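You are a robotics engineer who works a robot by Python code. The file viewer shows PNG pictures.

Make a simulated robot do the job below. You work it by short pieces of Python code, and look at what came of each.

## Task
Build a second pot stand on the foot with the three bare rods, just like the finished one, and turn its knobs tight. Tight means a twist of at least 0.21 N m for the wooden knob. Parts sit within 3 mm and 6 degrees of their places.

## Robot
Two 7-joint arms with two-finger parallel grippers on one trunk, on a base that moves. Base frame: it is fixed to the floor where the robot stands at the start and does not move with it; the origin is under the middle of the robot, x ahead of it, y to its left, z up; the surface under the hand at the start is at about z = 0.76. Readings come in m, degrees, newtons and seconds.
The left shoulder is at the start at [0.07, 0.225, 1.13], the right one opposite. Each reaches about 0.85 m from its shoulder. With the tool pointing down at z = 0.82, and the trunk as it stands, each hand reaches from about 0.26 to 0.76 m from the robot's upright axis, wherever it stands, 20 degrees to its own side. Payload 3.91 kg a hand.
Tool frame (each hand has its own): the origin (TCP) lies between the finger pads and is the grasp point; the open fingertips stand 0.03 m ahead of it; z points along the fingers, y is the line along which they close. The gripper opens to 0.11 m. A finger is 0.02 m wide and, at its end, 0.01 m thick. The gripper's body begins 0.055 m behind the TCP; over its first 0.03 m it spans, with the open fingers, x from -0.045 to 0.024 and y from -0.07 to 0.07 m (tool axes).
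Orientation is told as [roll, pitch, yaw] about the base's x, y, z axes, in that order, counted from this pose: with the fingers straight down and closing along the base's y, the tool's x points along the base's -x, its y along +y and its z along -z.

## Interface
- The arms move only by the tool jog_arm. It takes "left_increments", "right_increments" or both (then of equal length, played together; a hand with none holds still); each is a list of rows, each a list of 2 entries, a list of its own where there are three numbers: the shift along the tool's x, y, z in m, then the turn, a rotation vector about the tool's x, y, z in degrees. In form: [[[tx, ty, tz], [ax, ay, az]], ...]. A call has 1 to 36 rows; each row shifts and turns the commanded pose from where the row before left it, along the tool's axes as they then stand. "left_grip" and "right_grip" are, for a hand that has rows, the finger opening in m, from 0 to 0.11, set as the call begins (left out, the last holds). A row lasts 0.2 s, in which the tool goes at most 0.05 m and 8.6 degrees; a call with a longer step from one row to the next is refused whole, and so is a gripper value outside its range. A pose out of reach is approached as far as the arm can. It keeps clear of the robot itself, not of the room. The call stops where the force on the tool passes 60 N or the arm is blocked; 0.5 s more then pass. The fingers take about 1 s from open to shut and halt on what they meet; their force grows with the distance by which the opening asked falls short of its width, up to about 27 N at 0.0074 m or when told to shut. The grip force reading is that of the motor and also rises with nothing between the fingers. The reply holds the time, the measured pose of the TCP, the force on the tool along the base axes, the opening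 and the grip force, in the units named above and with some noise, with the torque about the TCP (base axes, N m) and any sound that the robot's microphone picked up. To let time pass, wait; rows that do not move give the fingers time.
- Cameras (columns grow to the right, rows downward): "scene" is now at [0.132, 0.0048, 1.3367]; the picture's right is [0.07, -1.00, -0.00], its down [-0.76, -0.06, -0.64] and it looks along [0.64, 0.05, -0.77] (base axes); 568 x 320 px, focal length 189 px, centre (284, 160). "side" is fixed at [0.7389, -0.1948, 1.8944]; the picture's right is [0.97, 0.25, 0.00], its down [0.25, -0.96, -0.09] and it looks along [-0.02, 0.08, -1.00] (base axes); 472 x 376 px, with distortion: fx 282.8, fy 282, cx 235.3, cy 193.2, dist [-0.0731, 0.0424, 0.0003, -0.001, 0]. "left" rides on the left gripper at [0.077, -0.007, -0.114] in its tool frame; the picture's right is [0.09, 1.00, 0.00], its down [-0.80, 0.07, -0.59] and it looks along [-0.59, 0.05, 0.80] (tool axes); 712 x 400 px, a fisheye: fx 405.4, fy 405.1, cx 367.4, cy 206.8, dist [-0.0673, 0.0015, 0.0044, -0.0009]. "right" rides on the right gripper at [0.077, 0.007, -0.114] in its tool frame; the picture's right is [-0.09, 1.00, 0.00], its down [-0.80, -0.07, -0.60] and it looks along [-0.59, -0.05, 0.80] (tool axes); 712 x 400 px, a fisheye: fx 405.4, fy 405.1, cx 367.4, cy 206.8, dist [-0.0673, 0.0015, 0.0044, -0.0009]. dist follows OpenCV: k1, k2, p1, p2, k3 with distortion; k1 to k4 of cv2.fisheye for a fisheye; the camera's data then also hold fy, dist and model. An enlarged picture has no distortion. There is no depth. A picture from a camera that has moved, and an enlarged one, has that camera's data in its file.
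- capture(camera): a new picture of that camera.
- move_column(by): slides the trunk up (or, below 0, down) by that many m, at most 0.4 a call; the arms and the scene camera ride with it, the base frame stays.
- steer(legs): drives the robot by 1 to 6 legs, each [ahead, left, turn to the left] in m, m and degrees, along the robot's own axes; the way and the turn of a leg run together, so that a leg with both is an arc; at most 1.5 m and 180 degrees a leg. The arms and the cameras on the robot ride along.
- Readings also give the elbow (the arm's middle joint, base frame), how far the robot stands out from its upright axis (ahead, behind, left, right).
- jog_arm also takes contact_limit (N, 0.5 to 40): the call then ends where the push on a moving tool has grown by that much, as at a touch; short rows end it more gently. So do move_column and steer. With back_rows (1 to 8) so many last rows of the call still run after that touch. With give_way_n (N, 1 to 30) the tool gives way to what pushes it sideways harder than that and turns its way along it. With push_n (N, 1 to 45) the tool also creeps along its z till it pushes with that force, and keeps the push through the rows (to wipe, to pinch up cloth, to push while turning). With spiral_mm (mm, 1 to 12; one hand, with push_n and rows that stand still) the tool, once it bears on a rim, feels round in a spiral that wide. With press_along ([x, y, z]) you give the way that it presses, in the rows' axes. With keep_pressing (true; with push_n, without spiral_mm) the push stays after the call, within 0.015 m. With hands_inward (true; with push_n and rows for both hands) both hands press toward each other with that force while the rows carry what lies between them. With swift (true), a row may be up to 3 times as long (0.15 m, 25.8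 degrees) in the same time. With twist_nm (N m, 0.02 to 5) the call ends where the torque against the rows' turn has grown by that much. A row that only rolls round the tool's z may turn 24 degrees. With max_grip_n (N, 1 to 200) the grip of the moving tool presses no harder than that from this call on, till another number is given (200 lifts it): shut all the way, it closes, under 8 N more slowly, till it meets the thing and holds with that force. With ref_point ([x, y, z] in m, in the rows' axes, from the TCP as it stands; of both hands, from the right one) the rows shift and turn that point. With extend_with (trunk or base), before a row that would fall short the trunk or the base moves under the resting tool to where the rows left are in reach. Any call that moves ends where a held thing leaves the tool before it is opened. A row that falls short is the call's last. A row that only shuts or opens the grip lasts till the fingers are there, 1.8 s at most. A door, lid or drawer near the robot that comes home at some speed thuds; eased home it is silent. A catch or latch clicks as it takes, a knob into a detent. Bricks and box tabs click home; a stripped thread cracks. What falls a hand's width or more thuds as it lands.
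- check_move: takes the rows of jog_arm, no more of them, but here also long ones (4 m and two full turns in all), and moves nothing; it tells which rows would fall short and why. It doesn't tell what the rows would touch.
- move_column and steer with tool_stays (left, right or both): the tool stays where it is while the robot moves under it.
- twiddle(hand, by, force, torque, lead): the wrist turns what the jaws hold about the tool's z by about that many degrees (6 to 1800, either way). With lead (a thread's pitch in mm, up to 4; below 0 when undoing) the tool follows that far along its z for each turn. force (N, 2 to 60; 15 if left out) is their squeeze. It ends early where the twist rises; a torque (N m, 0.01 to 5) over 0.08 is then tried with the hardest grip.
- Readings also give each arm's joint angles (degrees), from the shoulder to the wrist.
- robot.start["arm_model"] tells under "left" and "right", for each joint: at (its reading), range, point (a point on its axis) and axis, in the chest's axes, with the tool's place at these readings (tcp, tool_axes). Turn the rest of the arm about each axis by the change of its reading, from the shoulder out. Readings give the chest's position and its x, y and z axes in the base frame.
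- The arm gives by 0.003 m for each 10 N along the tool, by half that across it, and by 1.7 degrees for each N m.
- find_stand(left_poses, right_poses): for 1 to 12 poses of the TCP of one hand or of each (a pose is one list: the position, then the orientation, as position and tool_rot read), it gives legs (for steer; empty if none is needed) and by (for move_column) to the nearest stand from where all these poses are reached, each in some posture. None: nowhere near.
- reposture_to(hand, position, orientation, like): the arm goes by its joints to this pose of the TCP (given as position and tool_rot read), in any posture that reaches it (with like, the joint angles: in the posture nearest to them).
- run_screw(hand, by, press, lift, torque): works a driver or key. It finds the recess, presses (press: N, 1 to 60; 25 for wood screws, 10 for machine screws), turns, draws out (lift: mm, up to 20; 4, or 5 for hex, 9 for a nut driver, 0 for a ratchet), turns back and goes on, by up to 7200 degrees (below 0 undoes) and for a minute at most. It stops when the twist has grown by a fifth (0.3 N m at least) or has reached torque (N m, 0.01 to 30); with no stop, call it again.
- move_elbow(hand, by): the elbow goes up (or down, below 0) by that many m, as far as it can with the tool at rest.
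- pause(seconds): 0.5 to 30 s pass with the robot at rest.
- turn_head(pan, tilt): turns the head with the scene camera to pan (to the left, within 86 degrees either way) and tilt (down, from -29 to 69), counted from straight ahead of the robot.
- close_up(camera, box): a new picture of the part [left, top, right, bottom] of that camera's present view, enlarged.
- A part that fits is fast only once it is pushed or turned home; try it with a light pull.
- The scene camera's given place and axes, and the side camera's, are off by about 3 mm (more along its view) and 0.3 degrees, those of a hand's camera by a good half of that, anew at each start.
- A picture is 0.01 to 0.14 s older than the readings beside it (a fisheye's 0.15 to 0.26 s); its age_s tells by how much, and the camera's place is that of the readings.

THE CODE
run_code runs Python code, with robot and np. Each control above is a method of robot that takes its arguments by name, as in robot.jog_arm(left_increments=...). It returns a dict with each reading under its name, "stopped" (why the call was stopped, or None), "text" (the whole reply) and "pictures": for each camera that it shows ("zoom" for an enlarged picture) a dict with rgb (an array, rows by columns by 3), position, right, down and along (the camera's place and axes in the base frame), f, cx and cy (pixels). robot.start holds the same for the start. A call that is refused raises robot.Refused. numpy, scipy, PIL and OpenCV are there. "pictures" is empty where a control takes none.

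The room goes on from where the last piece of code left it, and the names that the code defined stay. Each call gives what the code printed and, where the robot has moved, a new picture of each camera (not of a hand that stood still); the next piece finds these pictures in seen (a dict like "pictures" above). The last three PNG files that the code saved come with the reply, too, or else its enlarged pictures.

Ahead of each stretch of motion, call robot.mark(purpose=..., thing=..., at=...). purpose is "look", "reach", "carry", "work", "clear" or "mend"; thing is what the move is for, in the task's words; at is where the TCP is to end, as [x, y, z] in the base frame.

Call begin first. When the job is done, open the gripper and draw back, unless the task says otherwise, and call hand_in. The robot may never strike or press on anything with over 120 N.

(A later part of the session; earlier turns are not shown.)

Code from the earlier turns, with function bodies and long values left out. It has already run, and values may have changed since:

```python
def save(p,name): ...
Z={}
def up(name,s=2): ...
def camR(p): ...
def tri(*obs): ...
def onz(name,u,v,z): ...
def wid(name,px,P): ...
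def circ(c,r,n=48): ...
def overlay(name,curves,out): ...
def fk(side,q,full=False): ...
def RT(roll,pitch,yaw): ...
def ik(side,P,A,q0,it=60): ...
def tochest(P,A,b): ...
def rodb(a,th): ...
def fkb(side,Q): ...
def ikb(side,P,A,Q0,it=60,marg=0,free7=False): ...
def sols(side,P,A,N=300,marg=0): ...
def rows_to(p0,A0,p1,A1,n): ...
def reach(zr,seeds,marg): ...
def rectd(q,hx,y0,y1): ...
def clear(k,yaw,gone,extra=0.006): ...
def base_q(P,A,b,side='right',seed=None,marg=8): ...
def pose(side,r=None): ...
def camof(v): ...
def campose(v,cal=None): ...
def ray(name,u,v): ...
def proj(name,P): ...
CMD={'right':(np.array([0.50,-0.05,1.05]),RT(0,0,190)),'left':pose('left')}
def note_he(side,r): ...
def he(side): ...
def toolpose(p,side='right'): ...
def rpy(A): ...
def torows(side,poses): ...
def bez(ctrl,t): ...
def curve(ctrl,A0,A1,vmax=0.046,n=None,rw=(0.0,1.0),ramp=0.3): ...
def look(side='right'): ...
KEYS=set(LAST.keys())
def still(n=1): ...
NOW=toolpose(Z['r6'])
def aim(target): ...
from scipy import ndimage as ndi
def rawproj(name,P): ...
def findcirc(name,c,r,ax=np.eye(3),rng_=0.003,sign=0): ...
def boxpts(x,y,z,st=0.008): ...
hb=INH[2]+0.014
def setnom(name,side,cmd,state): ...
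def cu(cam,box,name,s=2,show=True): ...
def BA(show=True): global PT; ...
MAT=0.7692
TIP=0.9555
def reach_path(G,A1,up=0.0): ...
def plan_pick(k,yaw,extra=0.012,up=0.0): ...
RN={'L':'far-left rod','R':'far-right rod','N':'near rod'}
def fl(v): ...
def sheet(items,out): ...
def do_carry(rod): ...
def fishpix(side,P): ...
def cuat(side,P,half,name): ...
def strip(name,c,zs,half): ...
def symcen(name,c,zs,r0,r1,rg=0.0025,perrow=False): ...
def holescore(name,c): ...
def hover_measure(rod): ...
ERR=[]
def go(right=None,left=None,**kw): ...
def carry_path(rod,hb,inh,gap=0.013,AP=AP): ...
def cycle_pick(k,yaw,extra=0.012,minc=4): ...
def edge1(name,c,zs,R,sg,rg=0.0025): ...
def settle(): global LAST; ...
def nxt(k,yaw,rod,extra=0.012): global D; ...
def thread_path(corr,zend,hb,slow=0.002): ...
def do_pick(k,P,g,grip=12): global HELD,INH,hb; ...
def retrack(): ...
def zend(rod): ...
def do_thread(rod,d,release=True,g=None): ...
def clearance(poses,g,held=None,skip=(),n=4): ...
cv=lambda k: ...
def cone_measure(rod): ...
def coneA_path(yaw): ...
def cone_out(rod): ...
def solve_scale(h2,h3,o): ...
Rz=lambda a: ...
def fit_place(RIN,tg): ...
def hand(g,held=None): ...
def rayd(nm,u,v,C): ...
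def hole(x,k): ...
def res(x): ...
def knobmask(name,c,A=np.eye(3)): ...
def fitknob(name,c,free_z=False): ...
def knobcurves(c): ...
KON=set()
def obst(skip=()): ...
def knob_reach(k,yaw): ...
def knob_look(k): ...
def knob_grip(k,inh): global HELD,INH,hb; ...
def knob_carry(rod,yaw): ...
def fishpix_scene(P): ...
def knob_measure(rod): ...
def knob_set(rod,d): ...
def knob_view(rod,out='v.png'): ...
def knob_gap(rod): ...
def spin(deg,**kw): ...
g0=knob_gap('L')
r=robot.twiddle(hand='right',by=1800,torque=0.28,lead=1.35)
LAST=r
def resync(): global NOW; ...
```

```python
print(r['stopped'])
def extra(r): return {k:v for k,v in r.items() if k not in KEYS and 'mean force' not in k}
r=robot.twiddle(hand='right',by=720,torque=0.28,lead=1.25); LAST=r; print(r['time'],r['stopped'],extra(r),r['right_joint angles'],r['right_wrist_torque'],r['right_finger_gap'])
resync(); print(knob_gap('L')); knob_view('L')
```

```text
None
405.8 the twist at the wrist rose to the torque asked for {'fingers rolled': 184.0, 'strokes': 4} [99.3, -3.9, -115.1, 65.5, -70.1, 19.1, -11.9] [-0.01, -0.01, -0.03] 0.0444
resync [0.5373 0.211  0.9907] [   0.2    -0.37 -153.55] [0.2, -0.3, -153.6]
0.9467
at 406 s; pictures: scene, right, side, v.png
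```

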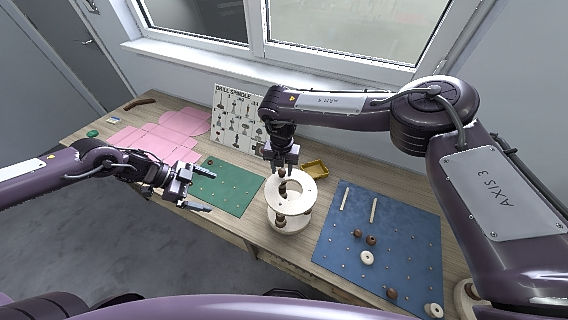

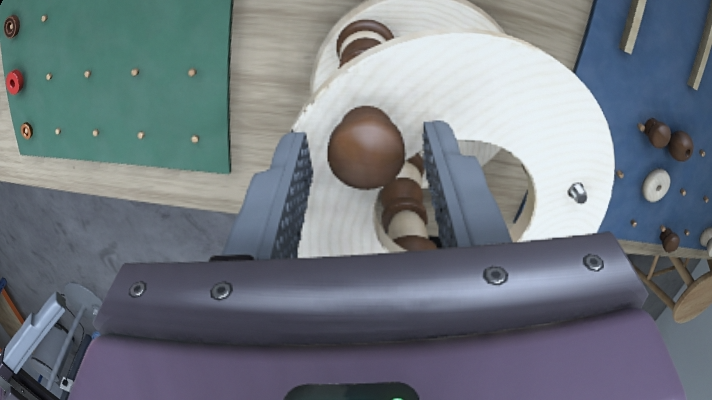

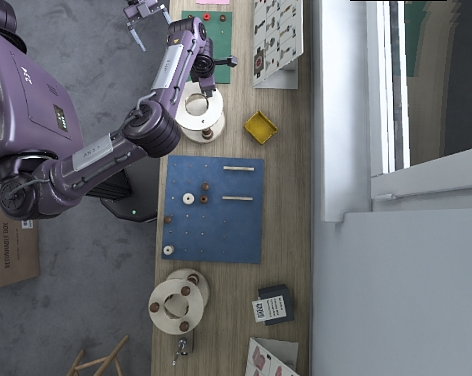

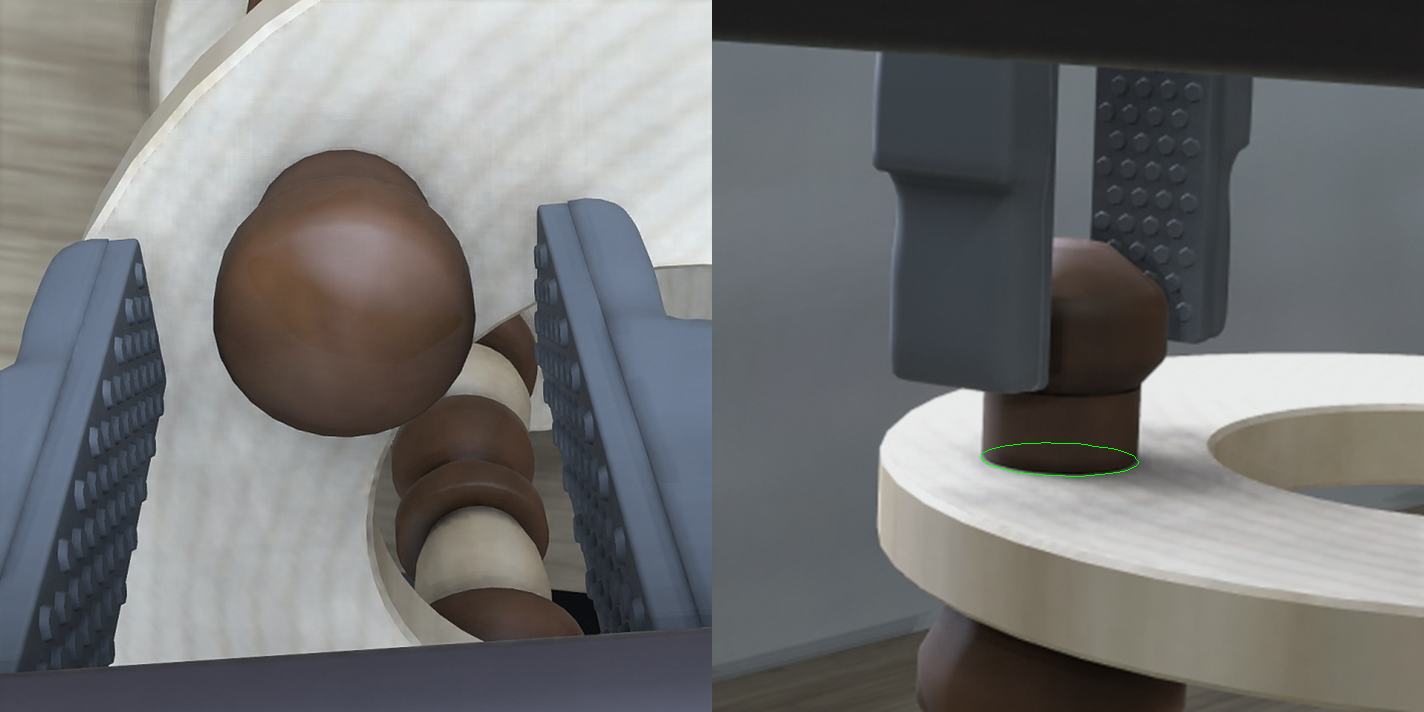

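```python
KON.add('L')
p,A=CMD['right']; y=rpy(A); CMD['right']=(p,RT(y[0]*.7,y[1]*.6,y[2]))
P,cl,t=knob_reach('knobC',255)
if t=='every row is in reach' and cl[0][1]>=4:
    robot.mark(purpose='reach',thing='second wooden knob on the mat',at=fl(P[-1][0]))
    if not go(P)['stopped']: settle(); print(LAST['right_position'],LAST['right_tool_rot']); INH=knob_look('knobC')
```

```text
15 [('knob@L', 6), ('standring', 14), ('dball', 18), ('strip', 38), ('wdisc', 42), ('rodR', 52)] every row is in reach
t 409.7 right err [ 0.9  1.5 -1.8] pos [ 0.5965 -0.1078  0.8094] [  -0.09    0.32 -105.37] F [0.6, -0.2, -0.8] gap 0.0444 0.0 q [  81.   50. -124.  100.  -50.  -12.  -83.]
[0.5962, -0.1077, 0.8095] [-0.1, 0.2, -105.4]
knob in tool [-1.82 -0.18 40.76] free z [-2.97 -0.28 42.61]
at 410 s; pictures: scene, right, side, v.png
```

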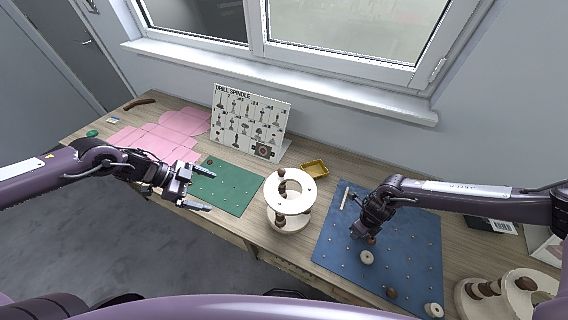

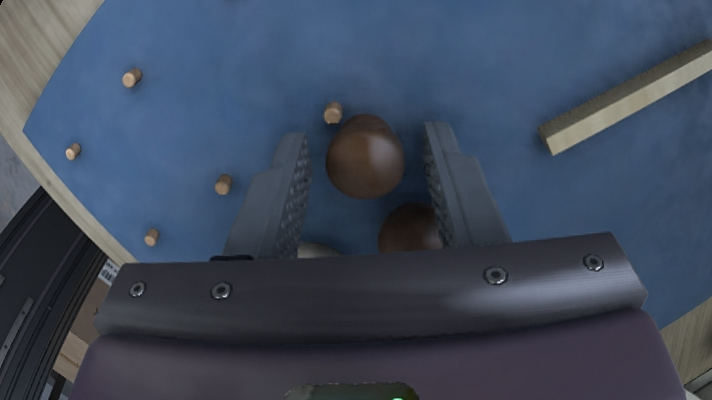

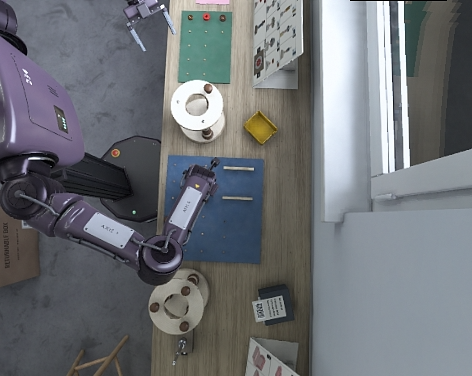

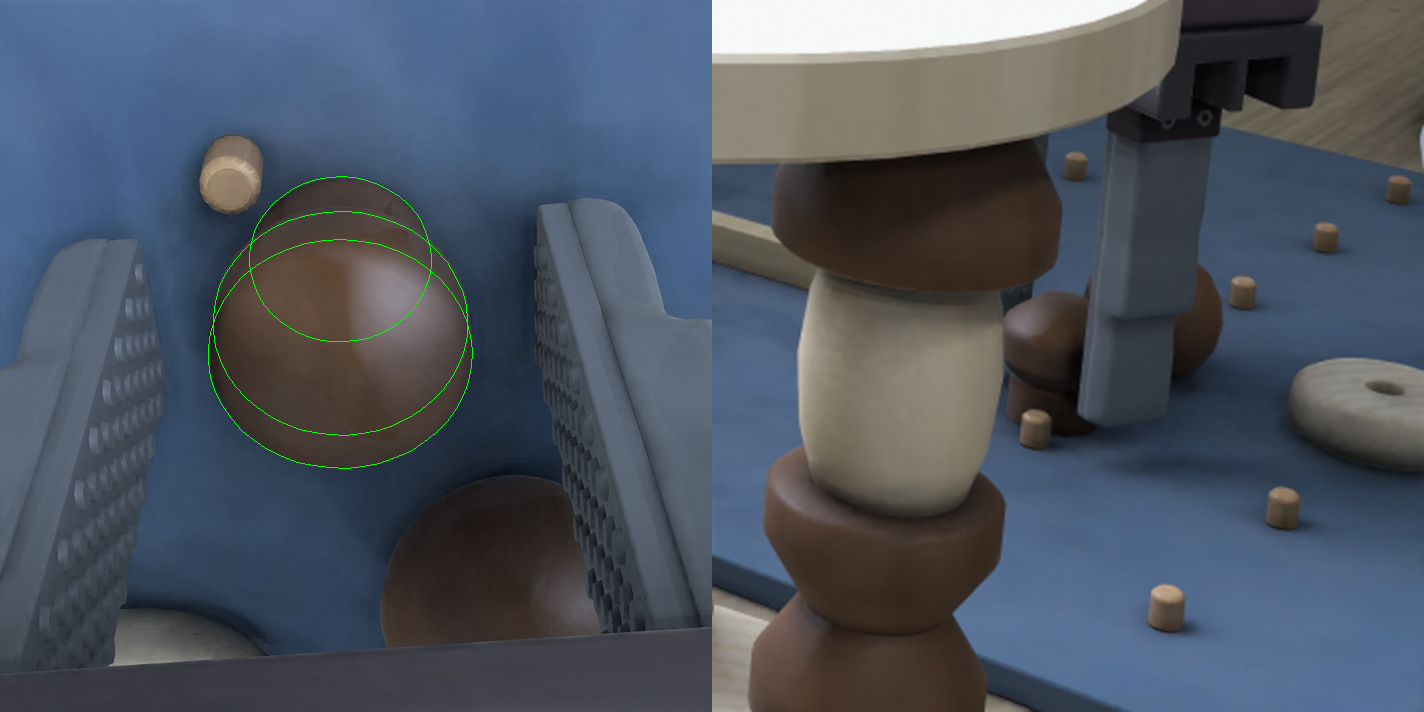

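```python
import inspect
print(INH, CMD['right'][0], rpy(CMD['right'][1]))
```

```text
[-0.0018189  -0.00018339  0.04076005] [ 0.5956092  -0.10933202  0.8112    ] [   0.    0. -105.]
at 410 s; pictures: none, as the robot has not moved
```

```python
robot.mark(purpose='reach',thing='wooden knob',at=fl(CMD['right'][0]))
knob_grip('knobC',INH*0.8)
print(INH,hb)
```

```text
t 411.9 right err [0.4 0.2 0.4] pos [ 0.5957 -0.1103  0.8116] [  -0.17   -0.17 -104.83] F [-0.7, 0.2, 1.2] gap 0.0286 12.9 q [  81.   50. -124.  100.  -51.  -12.  -83.]
  > left_mean force : [-0.08, -0.06, 0.09]
  > right_mean force : [-0.02, 0.1, 0.24]
knob in tool [ 0.45  0.39 41.42] free z [-0.79  0.25 43.44]
[0.00045246 0.00038932 0.04141843] 0.04141842602009104
at 412 s; pictures: scene, right, side, v.png
```

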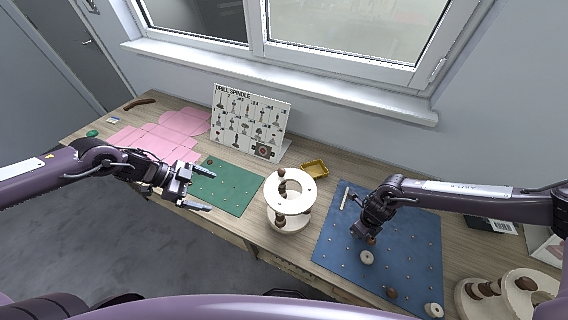

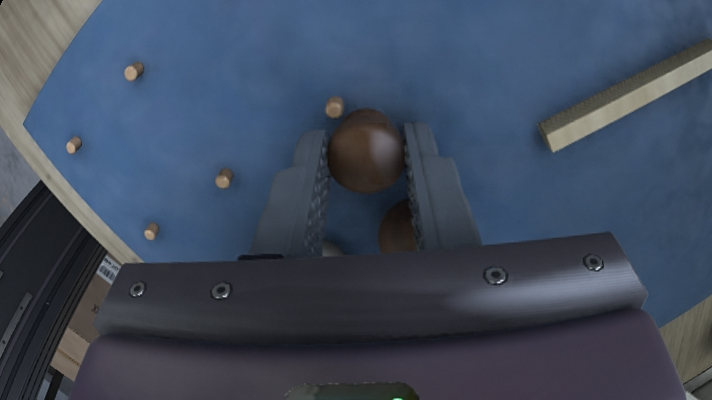

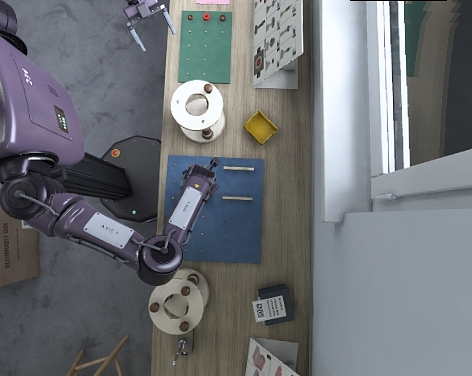

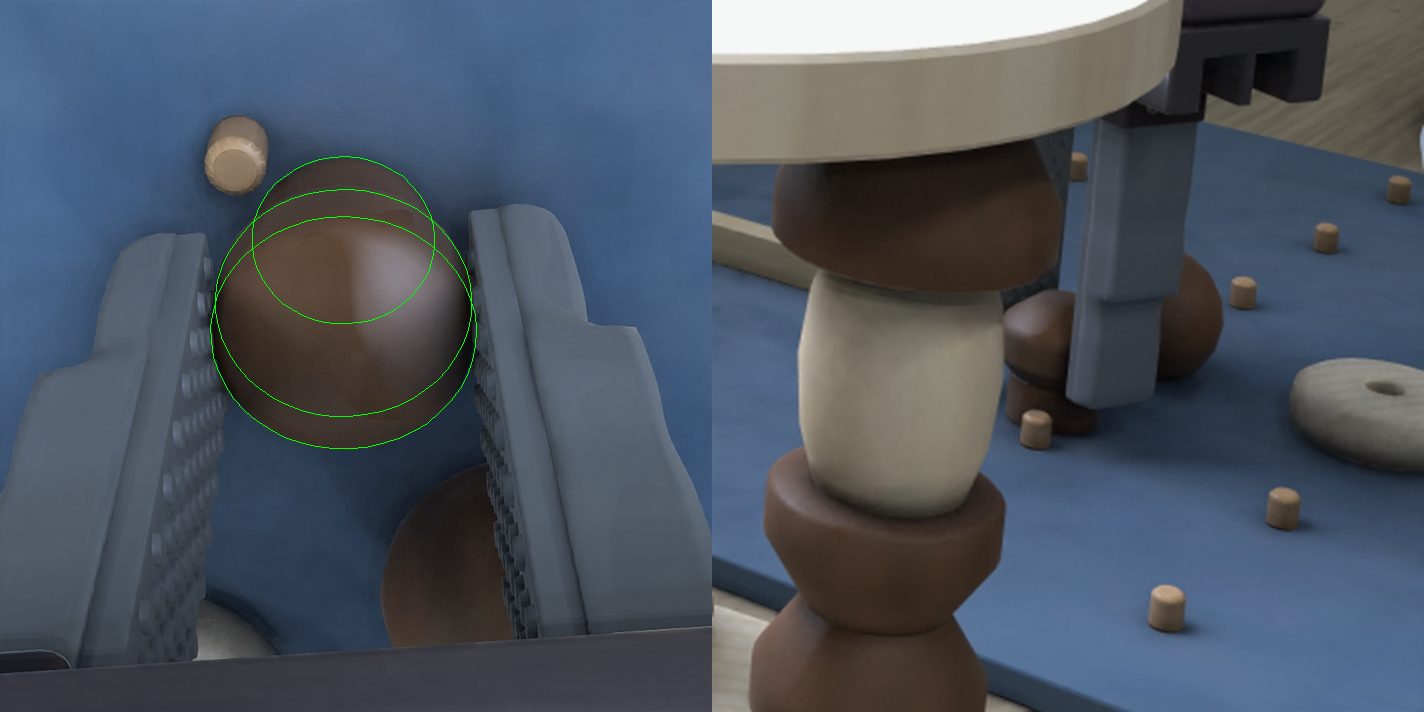

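```python
if knob_carry('N',235):
    D=knob_measure('N')
```

```text
16 [('rodN', 5), ('standring', 14), ('dball', 15), ('wdisc', 42), ('strip', 44)] every row is in reach
t 415.9 right err [-0.2  1.   0. ] pos [0.4453 0.1448 1.0019] [   0.05    0.16 -125.16] F [0.3, -0.6, 0.2] gap 0.0286 12.5 q [ 105.    4. -112.   97.  -67.   12.  -18.]
left d -1.05 [0.79 0.62 0.  ] 0.00355 0.0114 scene d 0.25 [-0.64  0.77  0.  ] 0.00515 0.0112 -> shift [-0.96 -0.48]
at 416 s; pictures: scene, right, side, v.png
```

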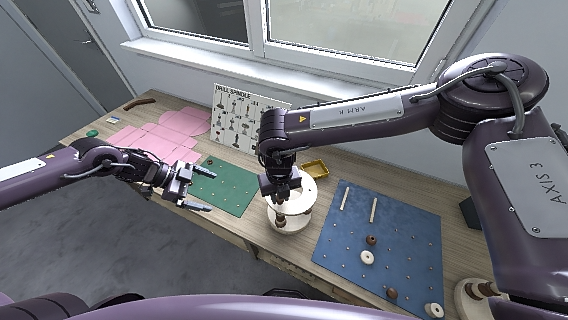

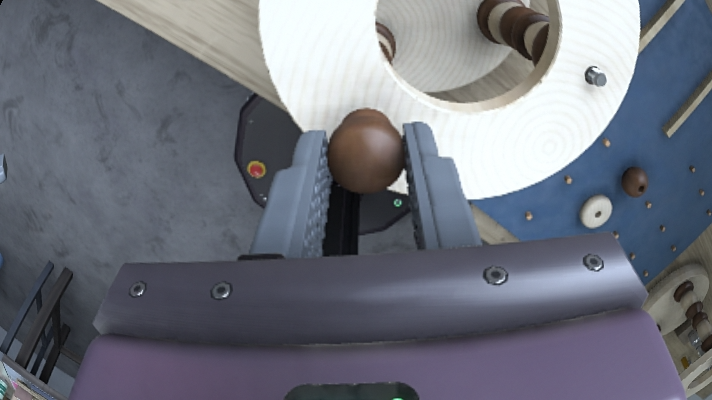

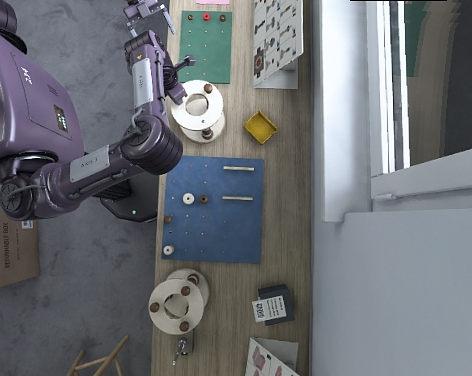

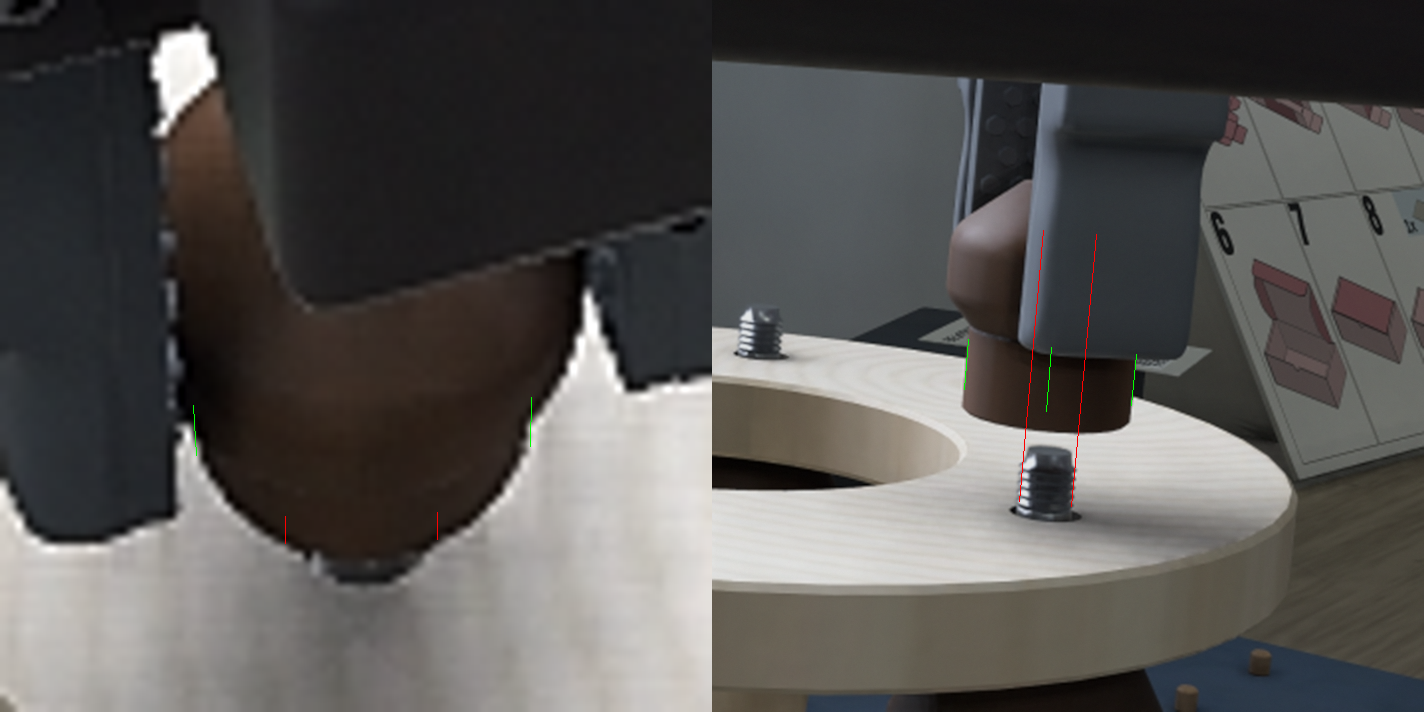

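```python
T_=PT['tipN']; p,A=CMD['right']; zb=p[2]-hb
im=np.asarray(Z['ch2']['rgb']).astype(float).mean(2)
# lower outline
pts=[]
for x in range(215,520,4):
    col=ndi.gaussian_filter1d(im[430:640,x],2); ys=np.where(col<115)[0]; pts.append((x+.5,430+ys.max()+1))
pts=np.array(pts); print(pts[20:56].tolist())
from scipy.optimize import least_squares
def plane(name,uv,z):
    o,r_,d_,a_=campose(name)[:4] if len(campose(name))>=4 else (Z[name]['position'],Z[name]['right'],Z[name]['down'],Z[name]['along'])
    o,r_,d_,a_=map(np.array,(o,r_,d_,a_)); ray=((uv[:,:1]-Z[name]['cx'])*r_+(uv[:,1:]-Z[name]['cy'])*d_)/Z[name]['f']+a_
    return o+ray*((z-o[2])/ray[:,2:3])
```

```text
[[295.5, 640.0], [299.5, 640.0], [303.5, 640.0], [307.5, 640.0], [311.5, 640.0], [315.5, 640.0], [319.5, 640.0], [323.5, 640.0], [327.5, 640.0], [331.5, 640.0], [335.5, 640.0], [339.5, 640.0], [343.5, 640.0], [347.5, 640.0], [351.5, 640.0], [355.5, 640.0], [359.5, 640.0], [363.5, 640.0], [367.5, 640.0], [371.5, 640.0], [375.5, 640.0], [379.5, 640.0], [383.5, 640.0], [387.5, 640.0], [391.5, 640.0], [395.5, 640.0], [399.5, 640.0], [403.5, 640.0], [407.5, 640.0], [411.5, 640.0], [415.5, 640.0], [419.5, 640.0], [423.5, 561.0], [427.5, 554.0], [431.5, 552.0], [435.5, 548.0]]
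at 416 s; pictures: none, as the robot has not moved
```

```python
pts=[]
for x in range(215,520,3):
    col=ndi.gaussian_filter1d(im[430:610,x],3,order=1); 
    i=np.argmax(col); pts.append((x+.5,430+i+.5))
pts=np.array(pts); print([(int(a),int(b)) for a,b in pts])
def plane(name,uv,z):
    o,R=campose(name); ray=np.c_[(uv[:,0]-Z[name]['cx'])/Z[name]['f'],(uv[:,1]-Z[name]['cy'])/Z[name]['f'],np.ones(len(uv))]@R.T
    return o+ray*((z-o[2])/ray[:,2:3])
def cfit(P,r):
    s=least_squares(lambda c:np.linalg.norm(P[:,:2]-c,axis=1)-r,P[:,:2].mean(0)+np.array([.003,.003]),loss='soft_l1',f_scale=1e-4); return s.x,np.std(s.fun)
kn=pts[(pts[:,0]<300)|(pts[:,0]>425)]; ho=pts[(pts[:,0]>325)&(pts[:,0]<402)]
ck,e1=cfit(plane('ch2',kn,zb),.0114); ch_,e2=cfit(plane('ch2',ho,.9465),.0047)
o=campose('ch2')[0]; w=(T_-o)[:2]; w/=np.linalg.norm(w); u=np.array([-w[1],w[0]])
print(ck,e1,ch_,e2,'d along u',(ch_-ck)@u*1e3,u,(ch_-ck)@w*1e3)
```

```text
[(215, 482), (218, 489), (221, 490), (224, 502), (227, 503), (230, 504), (233, 510), (236, 511), (239, 512), (242, 517), (245, 519), (248, 521), (251, 526), (254, 527), (257, 528), (260, 530), (263, 534), (266, 535), (269, 536), (272, 537), (275, 542), (278, 543), (281, 543), (284, 544), (287, 545), (290, 550), (293, 551), (296, 551), (299, 551), (302, 552), (305, 559), (308, 560), (311, 559), (314, 552), (317, 552), (320, 554), (323, 559), (326, 559), (329, 576), (332, 576), (335, 578), (338, 583), (341, 583), (344, 583), (347, 583), (350, 584), (353, 584), (356, 584), (359, 584), (362, 584), (365, 584), (368, 584), (371, 584), (374, 584), (377, 584), (380, 584), (383, 584), (386, 583), (389, 583), (392, 582), (395, 577), (398, 576), (401, 575), (404, 575), (407, 575), (410, 569), (413, 568), (416, 567), (419, 565), (422, 553), (425, 552), (428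, 551), (431, 550), (434, 544), (437, 543), (440, 543), (443, 538), (446, 536), (449, 536), (452, 535), (455, 535), (458, 532), (461, 528), (464, 527), (467, 527), (470, 526), (473, 520), (476, 519), (479, 517), (482, 512), (485, 511), (488, 504), (491, 503), (494, 502), (497, 496), (500, 495), (503, 494), (506, 482), (509, 481), (512, 473), (515, 471), (518, 470)]
[0.44660062 0.14546651] 0.00011212509639849444 [0.44558311 0.14440454] 0.00018177642727867628 d along u -0.16839322505206572 [-0.63809852  0.76995472] -1.4610789015866734
at 416 s; pictures: none, as the robot has not moved
```

```python
D=np.array([-0.00075,-0.00072])
r=knob_set('N',D)
print(knob_gap('N'))
```

```text
t 418.3 right err [ 0.7 -1.1  6.6] pos [0.4455 0.1419 0.995 ] [   0.03    0.09 -125.19] F [-1.3, -1.3, -0.1] gap 0.0286 14.0 q [ 104.    4. -113.   97.  -67.   11.  -19.]
STOPPED stopped in row 7 (right hand): the force on the tool changed by as much as was asked; the commanded pose now lies on the row's line, as far along as the tool got
  > stopped in row 7 (right hand) : the force on the tool changed by as much as was asked; the commanded pose now lies on the row's line, as far along as the tool got
CMD reset [0.4448 0.1431 0.994 ]
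knob bottom below tip mm 3.0 [0.02, 0.02, 0.0]
0.9512
at 418 s; pictures: scene, right, side, v.png
```

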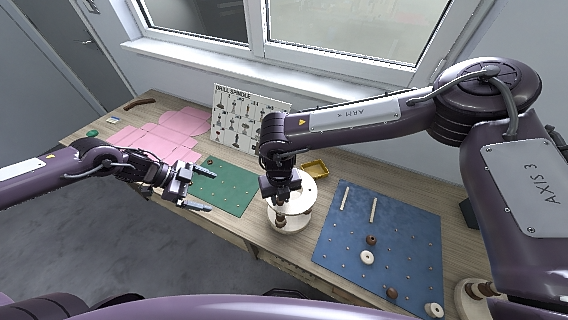

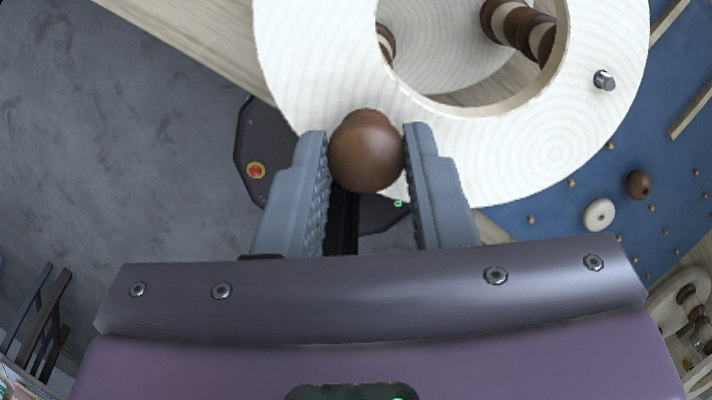

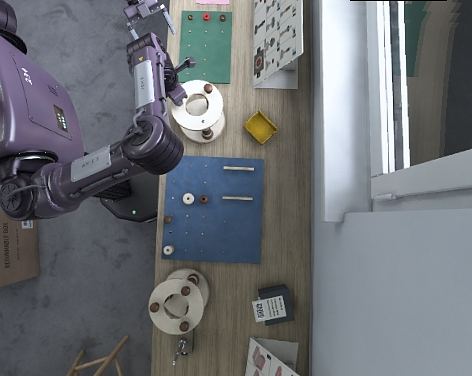

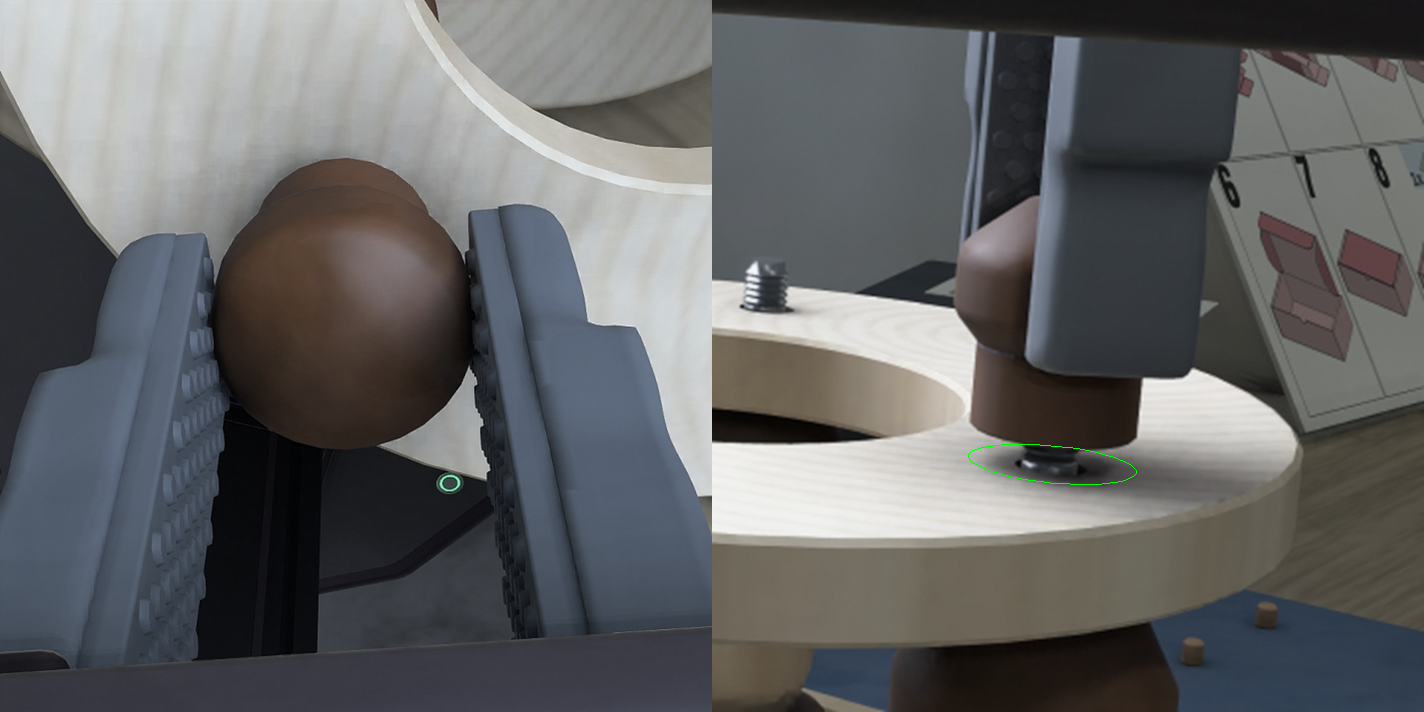

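```python
p,A=CMD['right']; P=[(p,A@Rz(22*(i+1))) for i in range(5)]
t=robot.check_move(right_increments=torows('right',P))['text']; print(t)
if t=='every row is in reach':
    robot.mark(purpose='work',thing='wooden knob on the '+RN['N'],at=fl(p-[0,0,.005]))
    r=spin(110,push_n=3); extra(r); print(r['right_wrist_torque'],knob_gap('N')); knob_view('N')
```

```text
every row is in reach
t 419.9 right err [ 2.   1.4 -0.8] pos [0.4468 0.1444 0.9931] [  0.08  -0.15 124.47] F [-1.9, 2.1, 1.5] gap 0.0286 12.5 q [ 91.   7. -98.  93. -82.   0.  85.]
[0.02, 0.03, 0.01] 0.9511
at 420 s; pictures: scene, right, side, v.png
```

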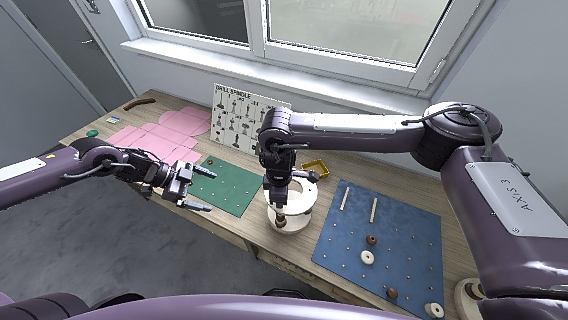

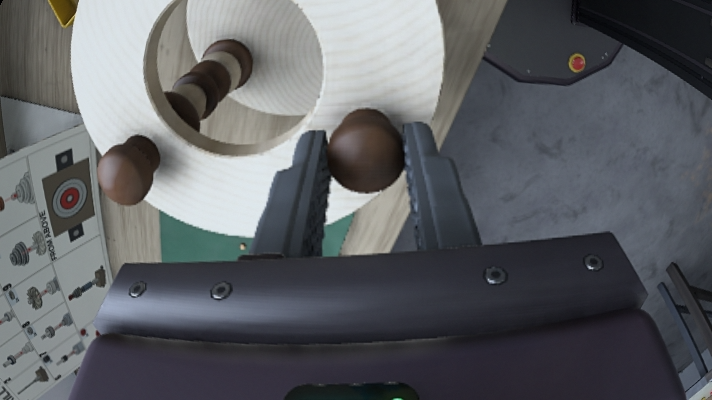

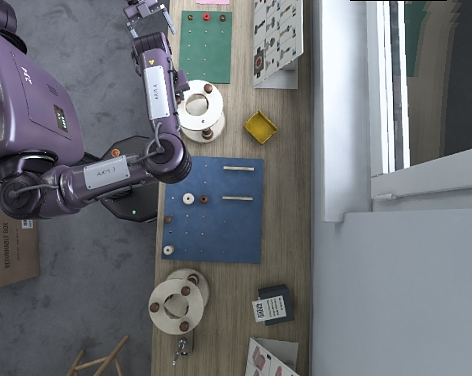

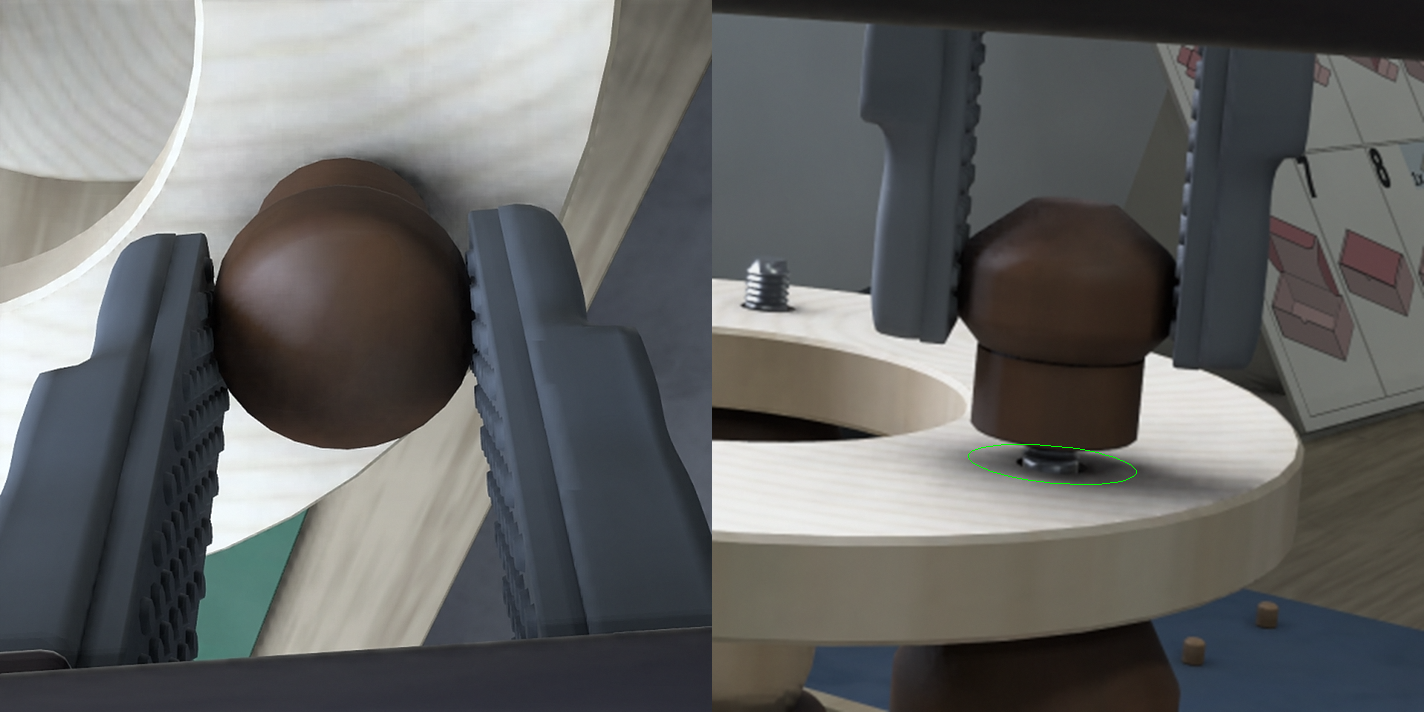

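```python
r=robot.twiddle(hand='right',by=1800,torque=0.28,lead=1.25); LAST=r
print(r['stopped']); print(r['text'][:1500]); print(knob_gap('N')); knob_view('N')
```

```text
None
time: 487.0
left_position: [0.3177, 0.3421, 1.001]
left_tool_rot: [-0.1, -44.0, -44.9]
left_contact_force: [0.9, 0.3, 0.1]
left_mean force: [-0.01, -0.08, -0.02]
left_wrist_torque: [-0.02, 0.01, 0.02]
left_finger_gap: 0.11
left_grip_force: 0.0
left_joint angles: [109.6, 85.8, -129.6, 111.4, -43.1, 29.1, 41.3]
left_elbow: [-0.0791, 0.377, 1.3044]
right_position: [0.4467, 0.1442, 0.989]
right_tool_rot: [-0.1, -0.2, 64.2]
right_contact_force: [-0.6, -0.2, -0.7]
right_mean force: [-0.3, 0.16, -0.37]
right_wrist_torque: [0.0, 0.02, 0.0]
right_finger_gap: 0.0447
right_grip_force: 0.2
right_joint angles: [87.6, 7.5, -95.8, 92.5, -83.8, -3.0, 144.6]
right_elbow: [0.5649, -0.1168, 1.2861]
trunk travel left (down, up): [-0.793, 0.147]
robot x, y, heading: [0.1239, -0.1204, 33.7]
stands out: [0.488, 0.265, 0.591, 0.298]
chest position: [0.1256, -0.1152, 1.3001]
chest axes: [[0.8309, 0.5565, -0.0037], [-0.5565, 0.8309, -0.002], [0.002, 0.0038, 1.0]]
head pan, tilt: [4.2, 49.8]
fingers rolled: 1140.0
strokes: 7
0.9464
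at 487 s; pictures: scene, right, side, v.png
```

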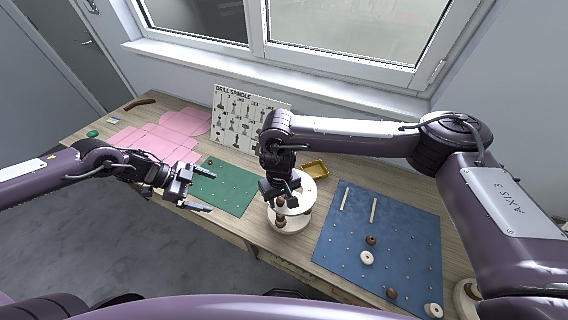

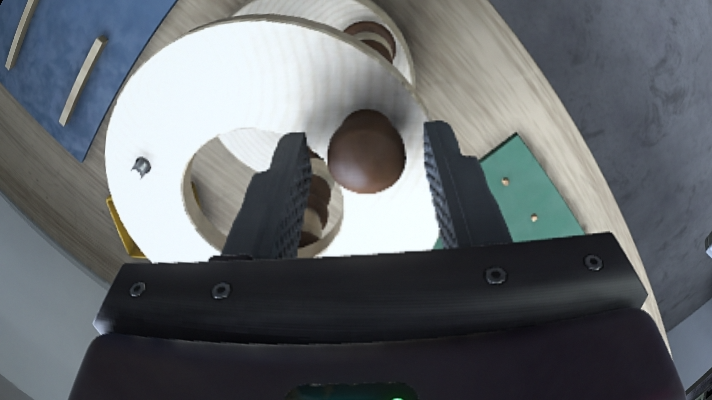

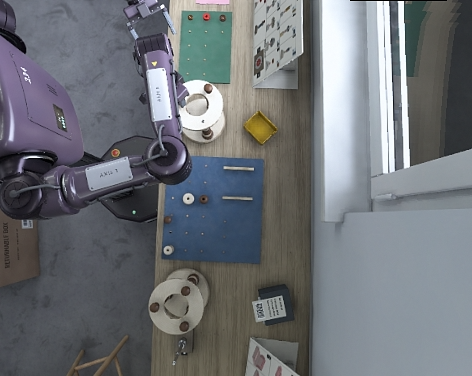

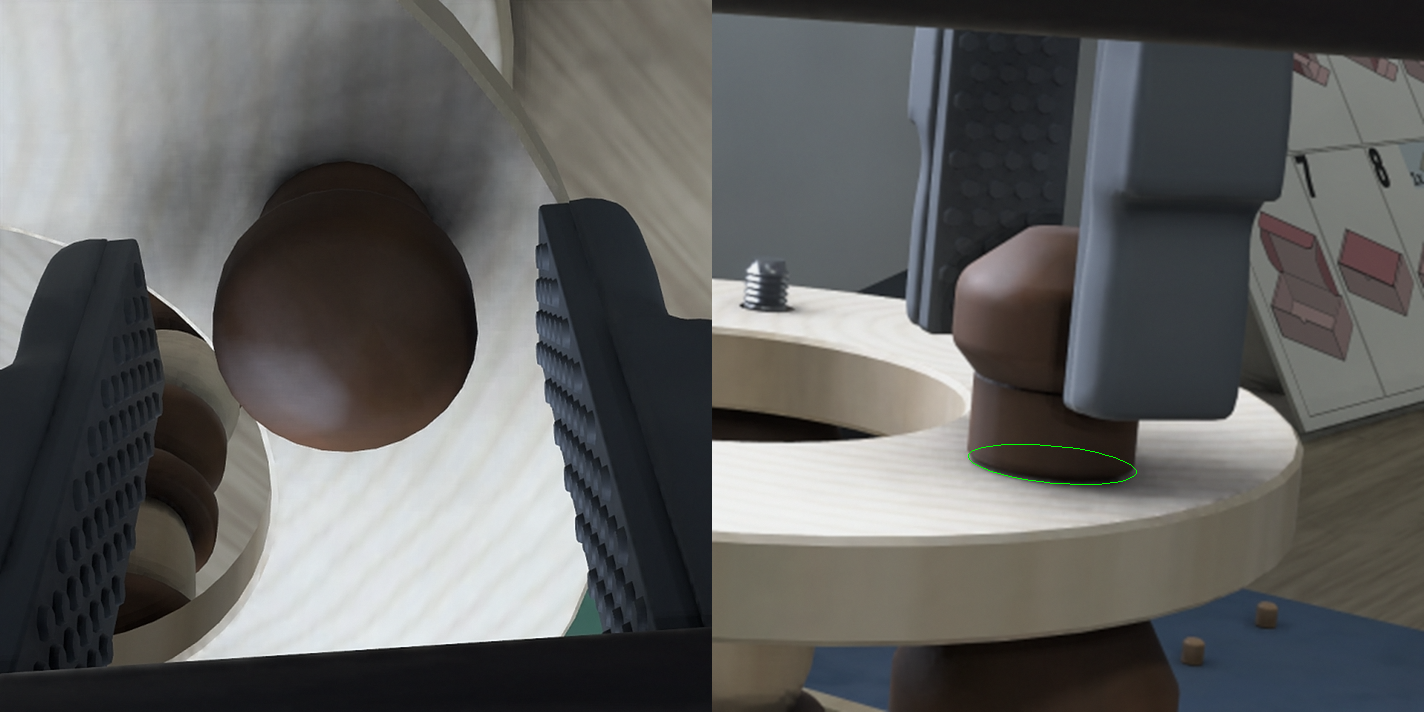

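```python
r=robot.twiddle(hand='right',by=720,torque=0.28,lead=1.25); LAST=r
print(r['stopped']); print([l for l in r['text'].split('\n') if not l.startswith('left')]); print(knob_gap('N')); knob_view('N')
```

```text
the twist at the wrist rose to the torque asked for
['time: 519.1', 'right_position: [0.447, 0.1444, 0.9885]', 'right_tool_rot: [0.0, -0.2, -150.6]', 'right_contact_force: [0.0, -0.5, -0.2]', 'right_mean force: [-0.22, 0.02, -0.35]', 'right_wrist_torque: [0.02, 0.01, 0.03]', 'right_finger_gap: 0.0445', 'right_grip_force: 0.0', 'right_joint angles: [95.4, 6.2, -104.6, 94.1, -75.5, 4.2, 2.2]', 'right_elbow: [0.5659, -0.1111, 1.3228]', 'trunk travel left (down, up): [-0.796, 0.144]', 'robot x, y, heading: [0.1239, -0.1204, 33.7]', 'stands out: [0.518, 0.265, 0.591, 0.295]', 'chest position: [0.1256, -0.1152, 1.3001]', 'chest axes: [[0.8309, 0.5565, -0.0037], [-0.5565, 0.8309, -0.002], [0.0019, 0.0038, 1.0]]', 'head pan, tilt: [4.2, 49.8]', 'fingers rolled: 209.0', 'strokes: 4', 'stopped: the twist at the wrist rose to the torque asked for']
0.9464
at 519 s; pictures: scene, right, side, v.png
```

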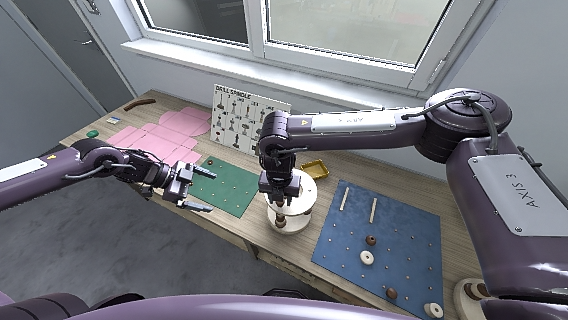

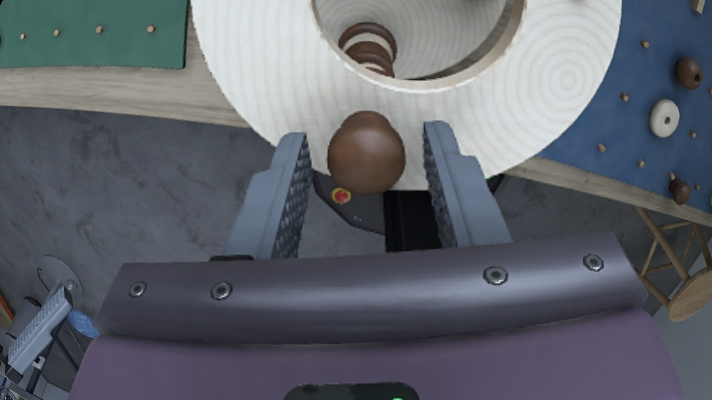

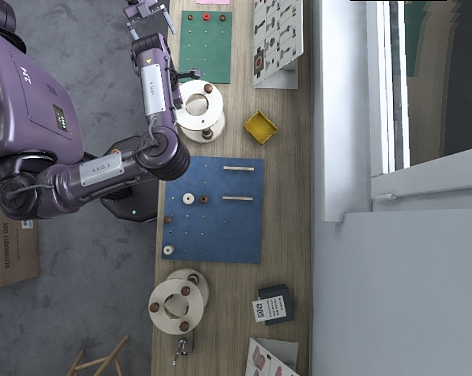

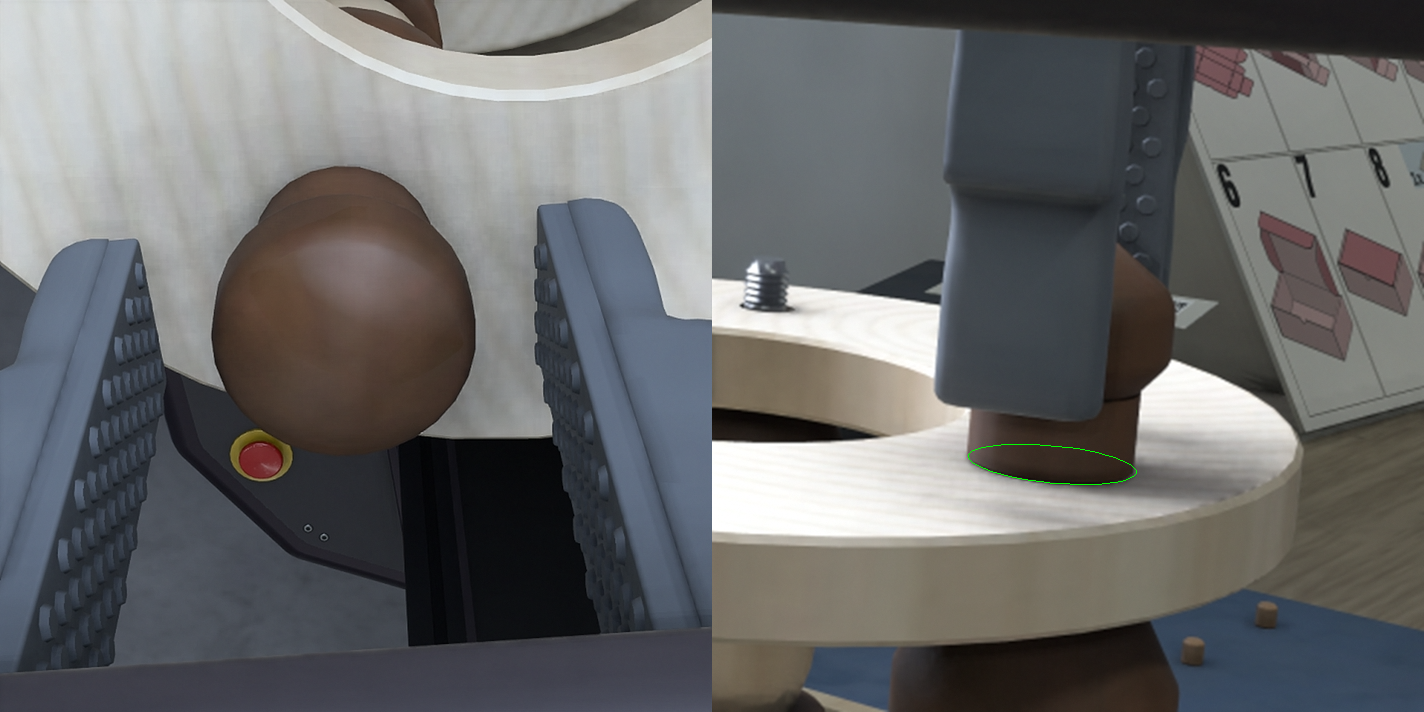

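```python
resync(); KON.add('N'); HELD=None
p,A=CMD['right']; y=rpy(A); CMD['right']=(p,RT(y[0]*.7,y[1]*.6,y[2]))
print(PT['knobA'])
cuat('side',PT['knobA'],60,'sa') if False else None
P,cl,t=knob_reach('knobA',235)
for q,A_ in P: print(q.round(3),rpy(A_))
```

```text
resync [0.4466 0.1441 0.9888] [  -0.09   -0.12 -150.65] [0.0, -0.2, -150.6]
[ 0.48503268 -0.27271878  0.786     ]
18 [('knob@N', 5), ('standring', 12), ('wspool', 65), ('rodR', 78), ('wdisc', 82), ('knob@L', 88)] right hand would fall short: row 10, 11, 12 (row 10: joint 4, 5 at its end (1 is at the shoulder); short by 0.021 m and 2.0 degrees; another posture of the arm reaches the last pose; with extend_with the robot looks for a place from which the rows are in reach)
[0.447 0.144 0.994] [  -0.06   -0.07 -150.65]
[0.447 0.143 1.01 ] [  -0.06   -0.07 -150.65]
[0.448 0.131 1.031] [  -0.06   -0.07 -150.65]
[0.451 0.101 1.045] [  -0.06   -0.07 -150.65]
[0.454 0.062 1.05 ] [  -0.06   -0.07 -149.51]
[0.458 0.02  1.049] [  -0.06   -0.06 -147.3 ]
[ 0.462 -0.024  1.044] [  -0.05   -0.05 -144.46]
[ 0.466 -0.067  1.035] [  -0.04   -0.04 -141.24]
[ 0.47  -0.11   1.023] [  -0.04   -0.03 -137.83]
[ 0.474 -0.151  1.007] [  -0.03   -0.02 -134.41]
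[ 0.477 -0.189  0.986] [  -0.02   -0.01 -131.19]
[ 0.481 -0.224  0.959] [  -0.01   -0.01 -128.35]
[ 0.483 -0.251  0.926] [  -0.     -0.   -126.14]
[ 0.484 -0.266  0.89 ] [   0.    0. -125.]
[ 0.485 -0.271  0.857] [   0.    0. -125.]
[ 0.485 -0.273  0.832] [   0.    0. -125.]
[ 0.485 -0.273  0.817] [   0.    0. -125.]
[ 0.485 -0.273  0.811] [   0.    0. -125.]
at 519 s; pictures: scene, side
```

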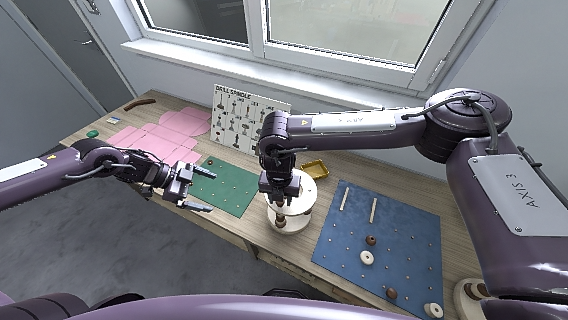

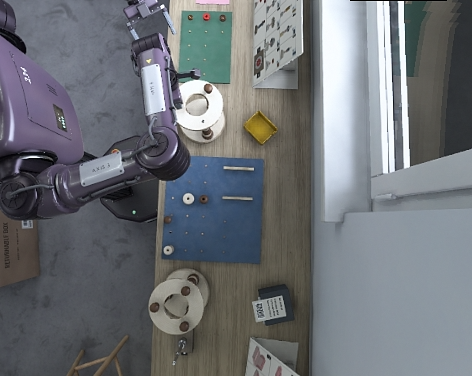

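```python
G=np.array([*PT['knobA'][:2],MAT+.042]); p0,A0=CMD['right']; z=p0[2]
for bow,zm in ((0.0,1.0),(0.04,1.0),(0.06,1.02)):
    P=curve([p0,p0+[0,0,.06],p0+[0,0,.09],[p0[0]+.02+bow,p0[1]-.16,1.07],[G[0]+bow,G[1]+.10,zm-.04],[*G[:2],G[2]+.11],[*G[:2],G[2]+.07],G],A0,RT(0,0,235),rw=(.15,.85),ramp=.36)
    print(bow,len(P),clearance(P,.044,None,('knobA',),6),robot.check_move(right_increments=torows('right',P))['text'])
```

```text
0.0 17 [('knob@N', 6), ('standring', 12), ('wspool', 65), ('rodR', 78), ('wdisc', 82), ('knob@L', 88)] every row is in reach
0.04 17 [('knob@N', 6), ('standring', 12), ('wspool', 65), ('rodR', 78), ('wdisc', 82), ('knob@L', 88)] every row is in reach
0.06 17 [('knob@N', 6), ('standring', 12), ('wspool', 65), ('rodR', 78), ('wdisc', 82), ('knob@L', 88)] every row is in reach
at 519 s; pictures: scene, side
```

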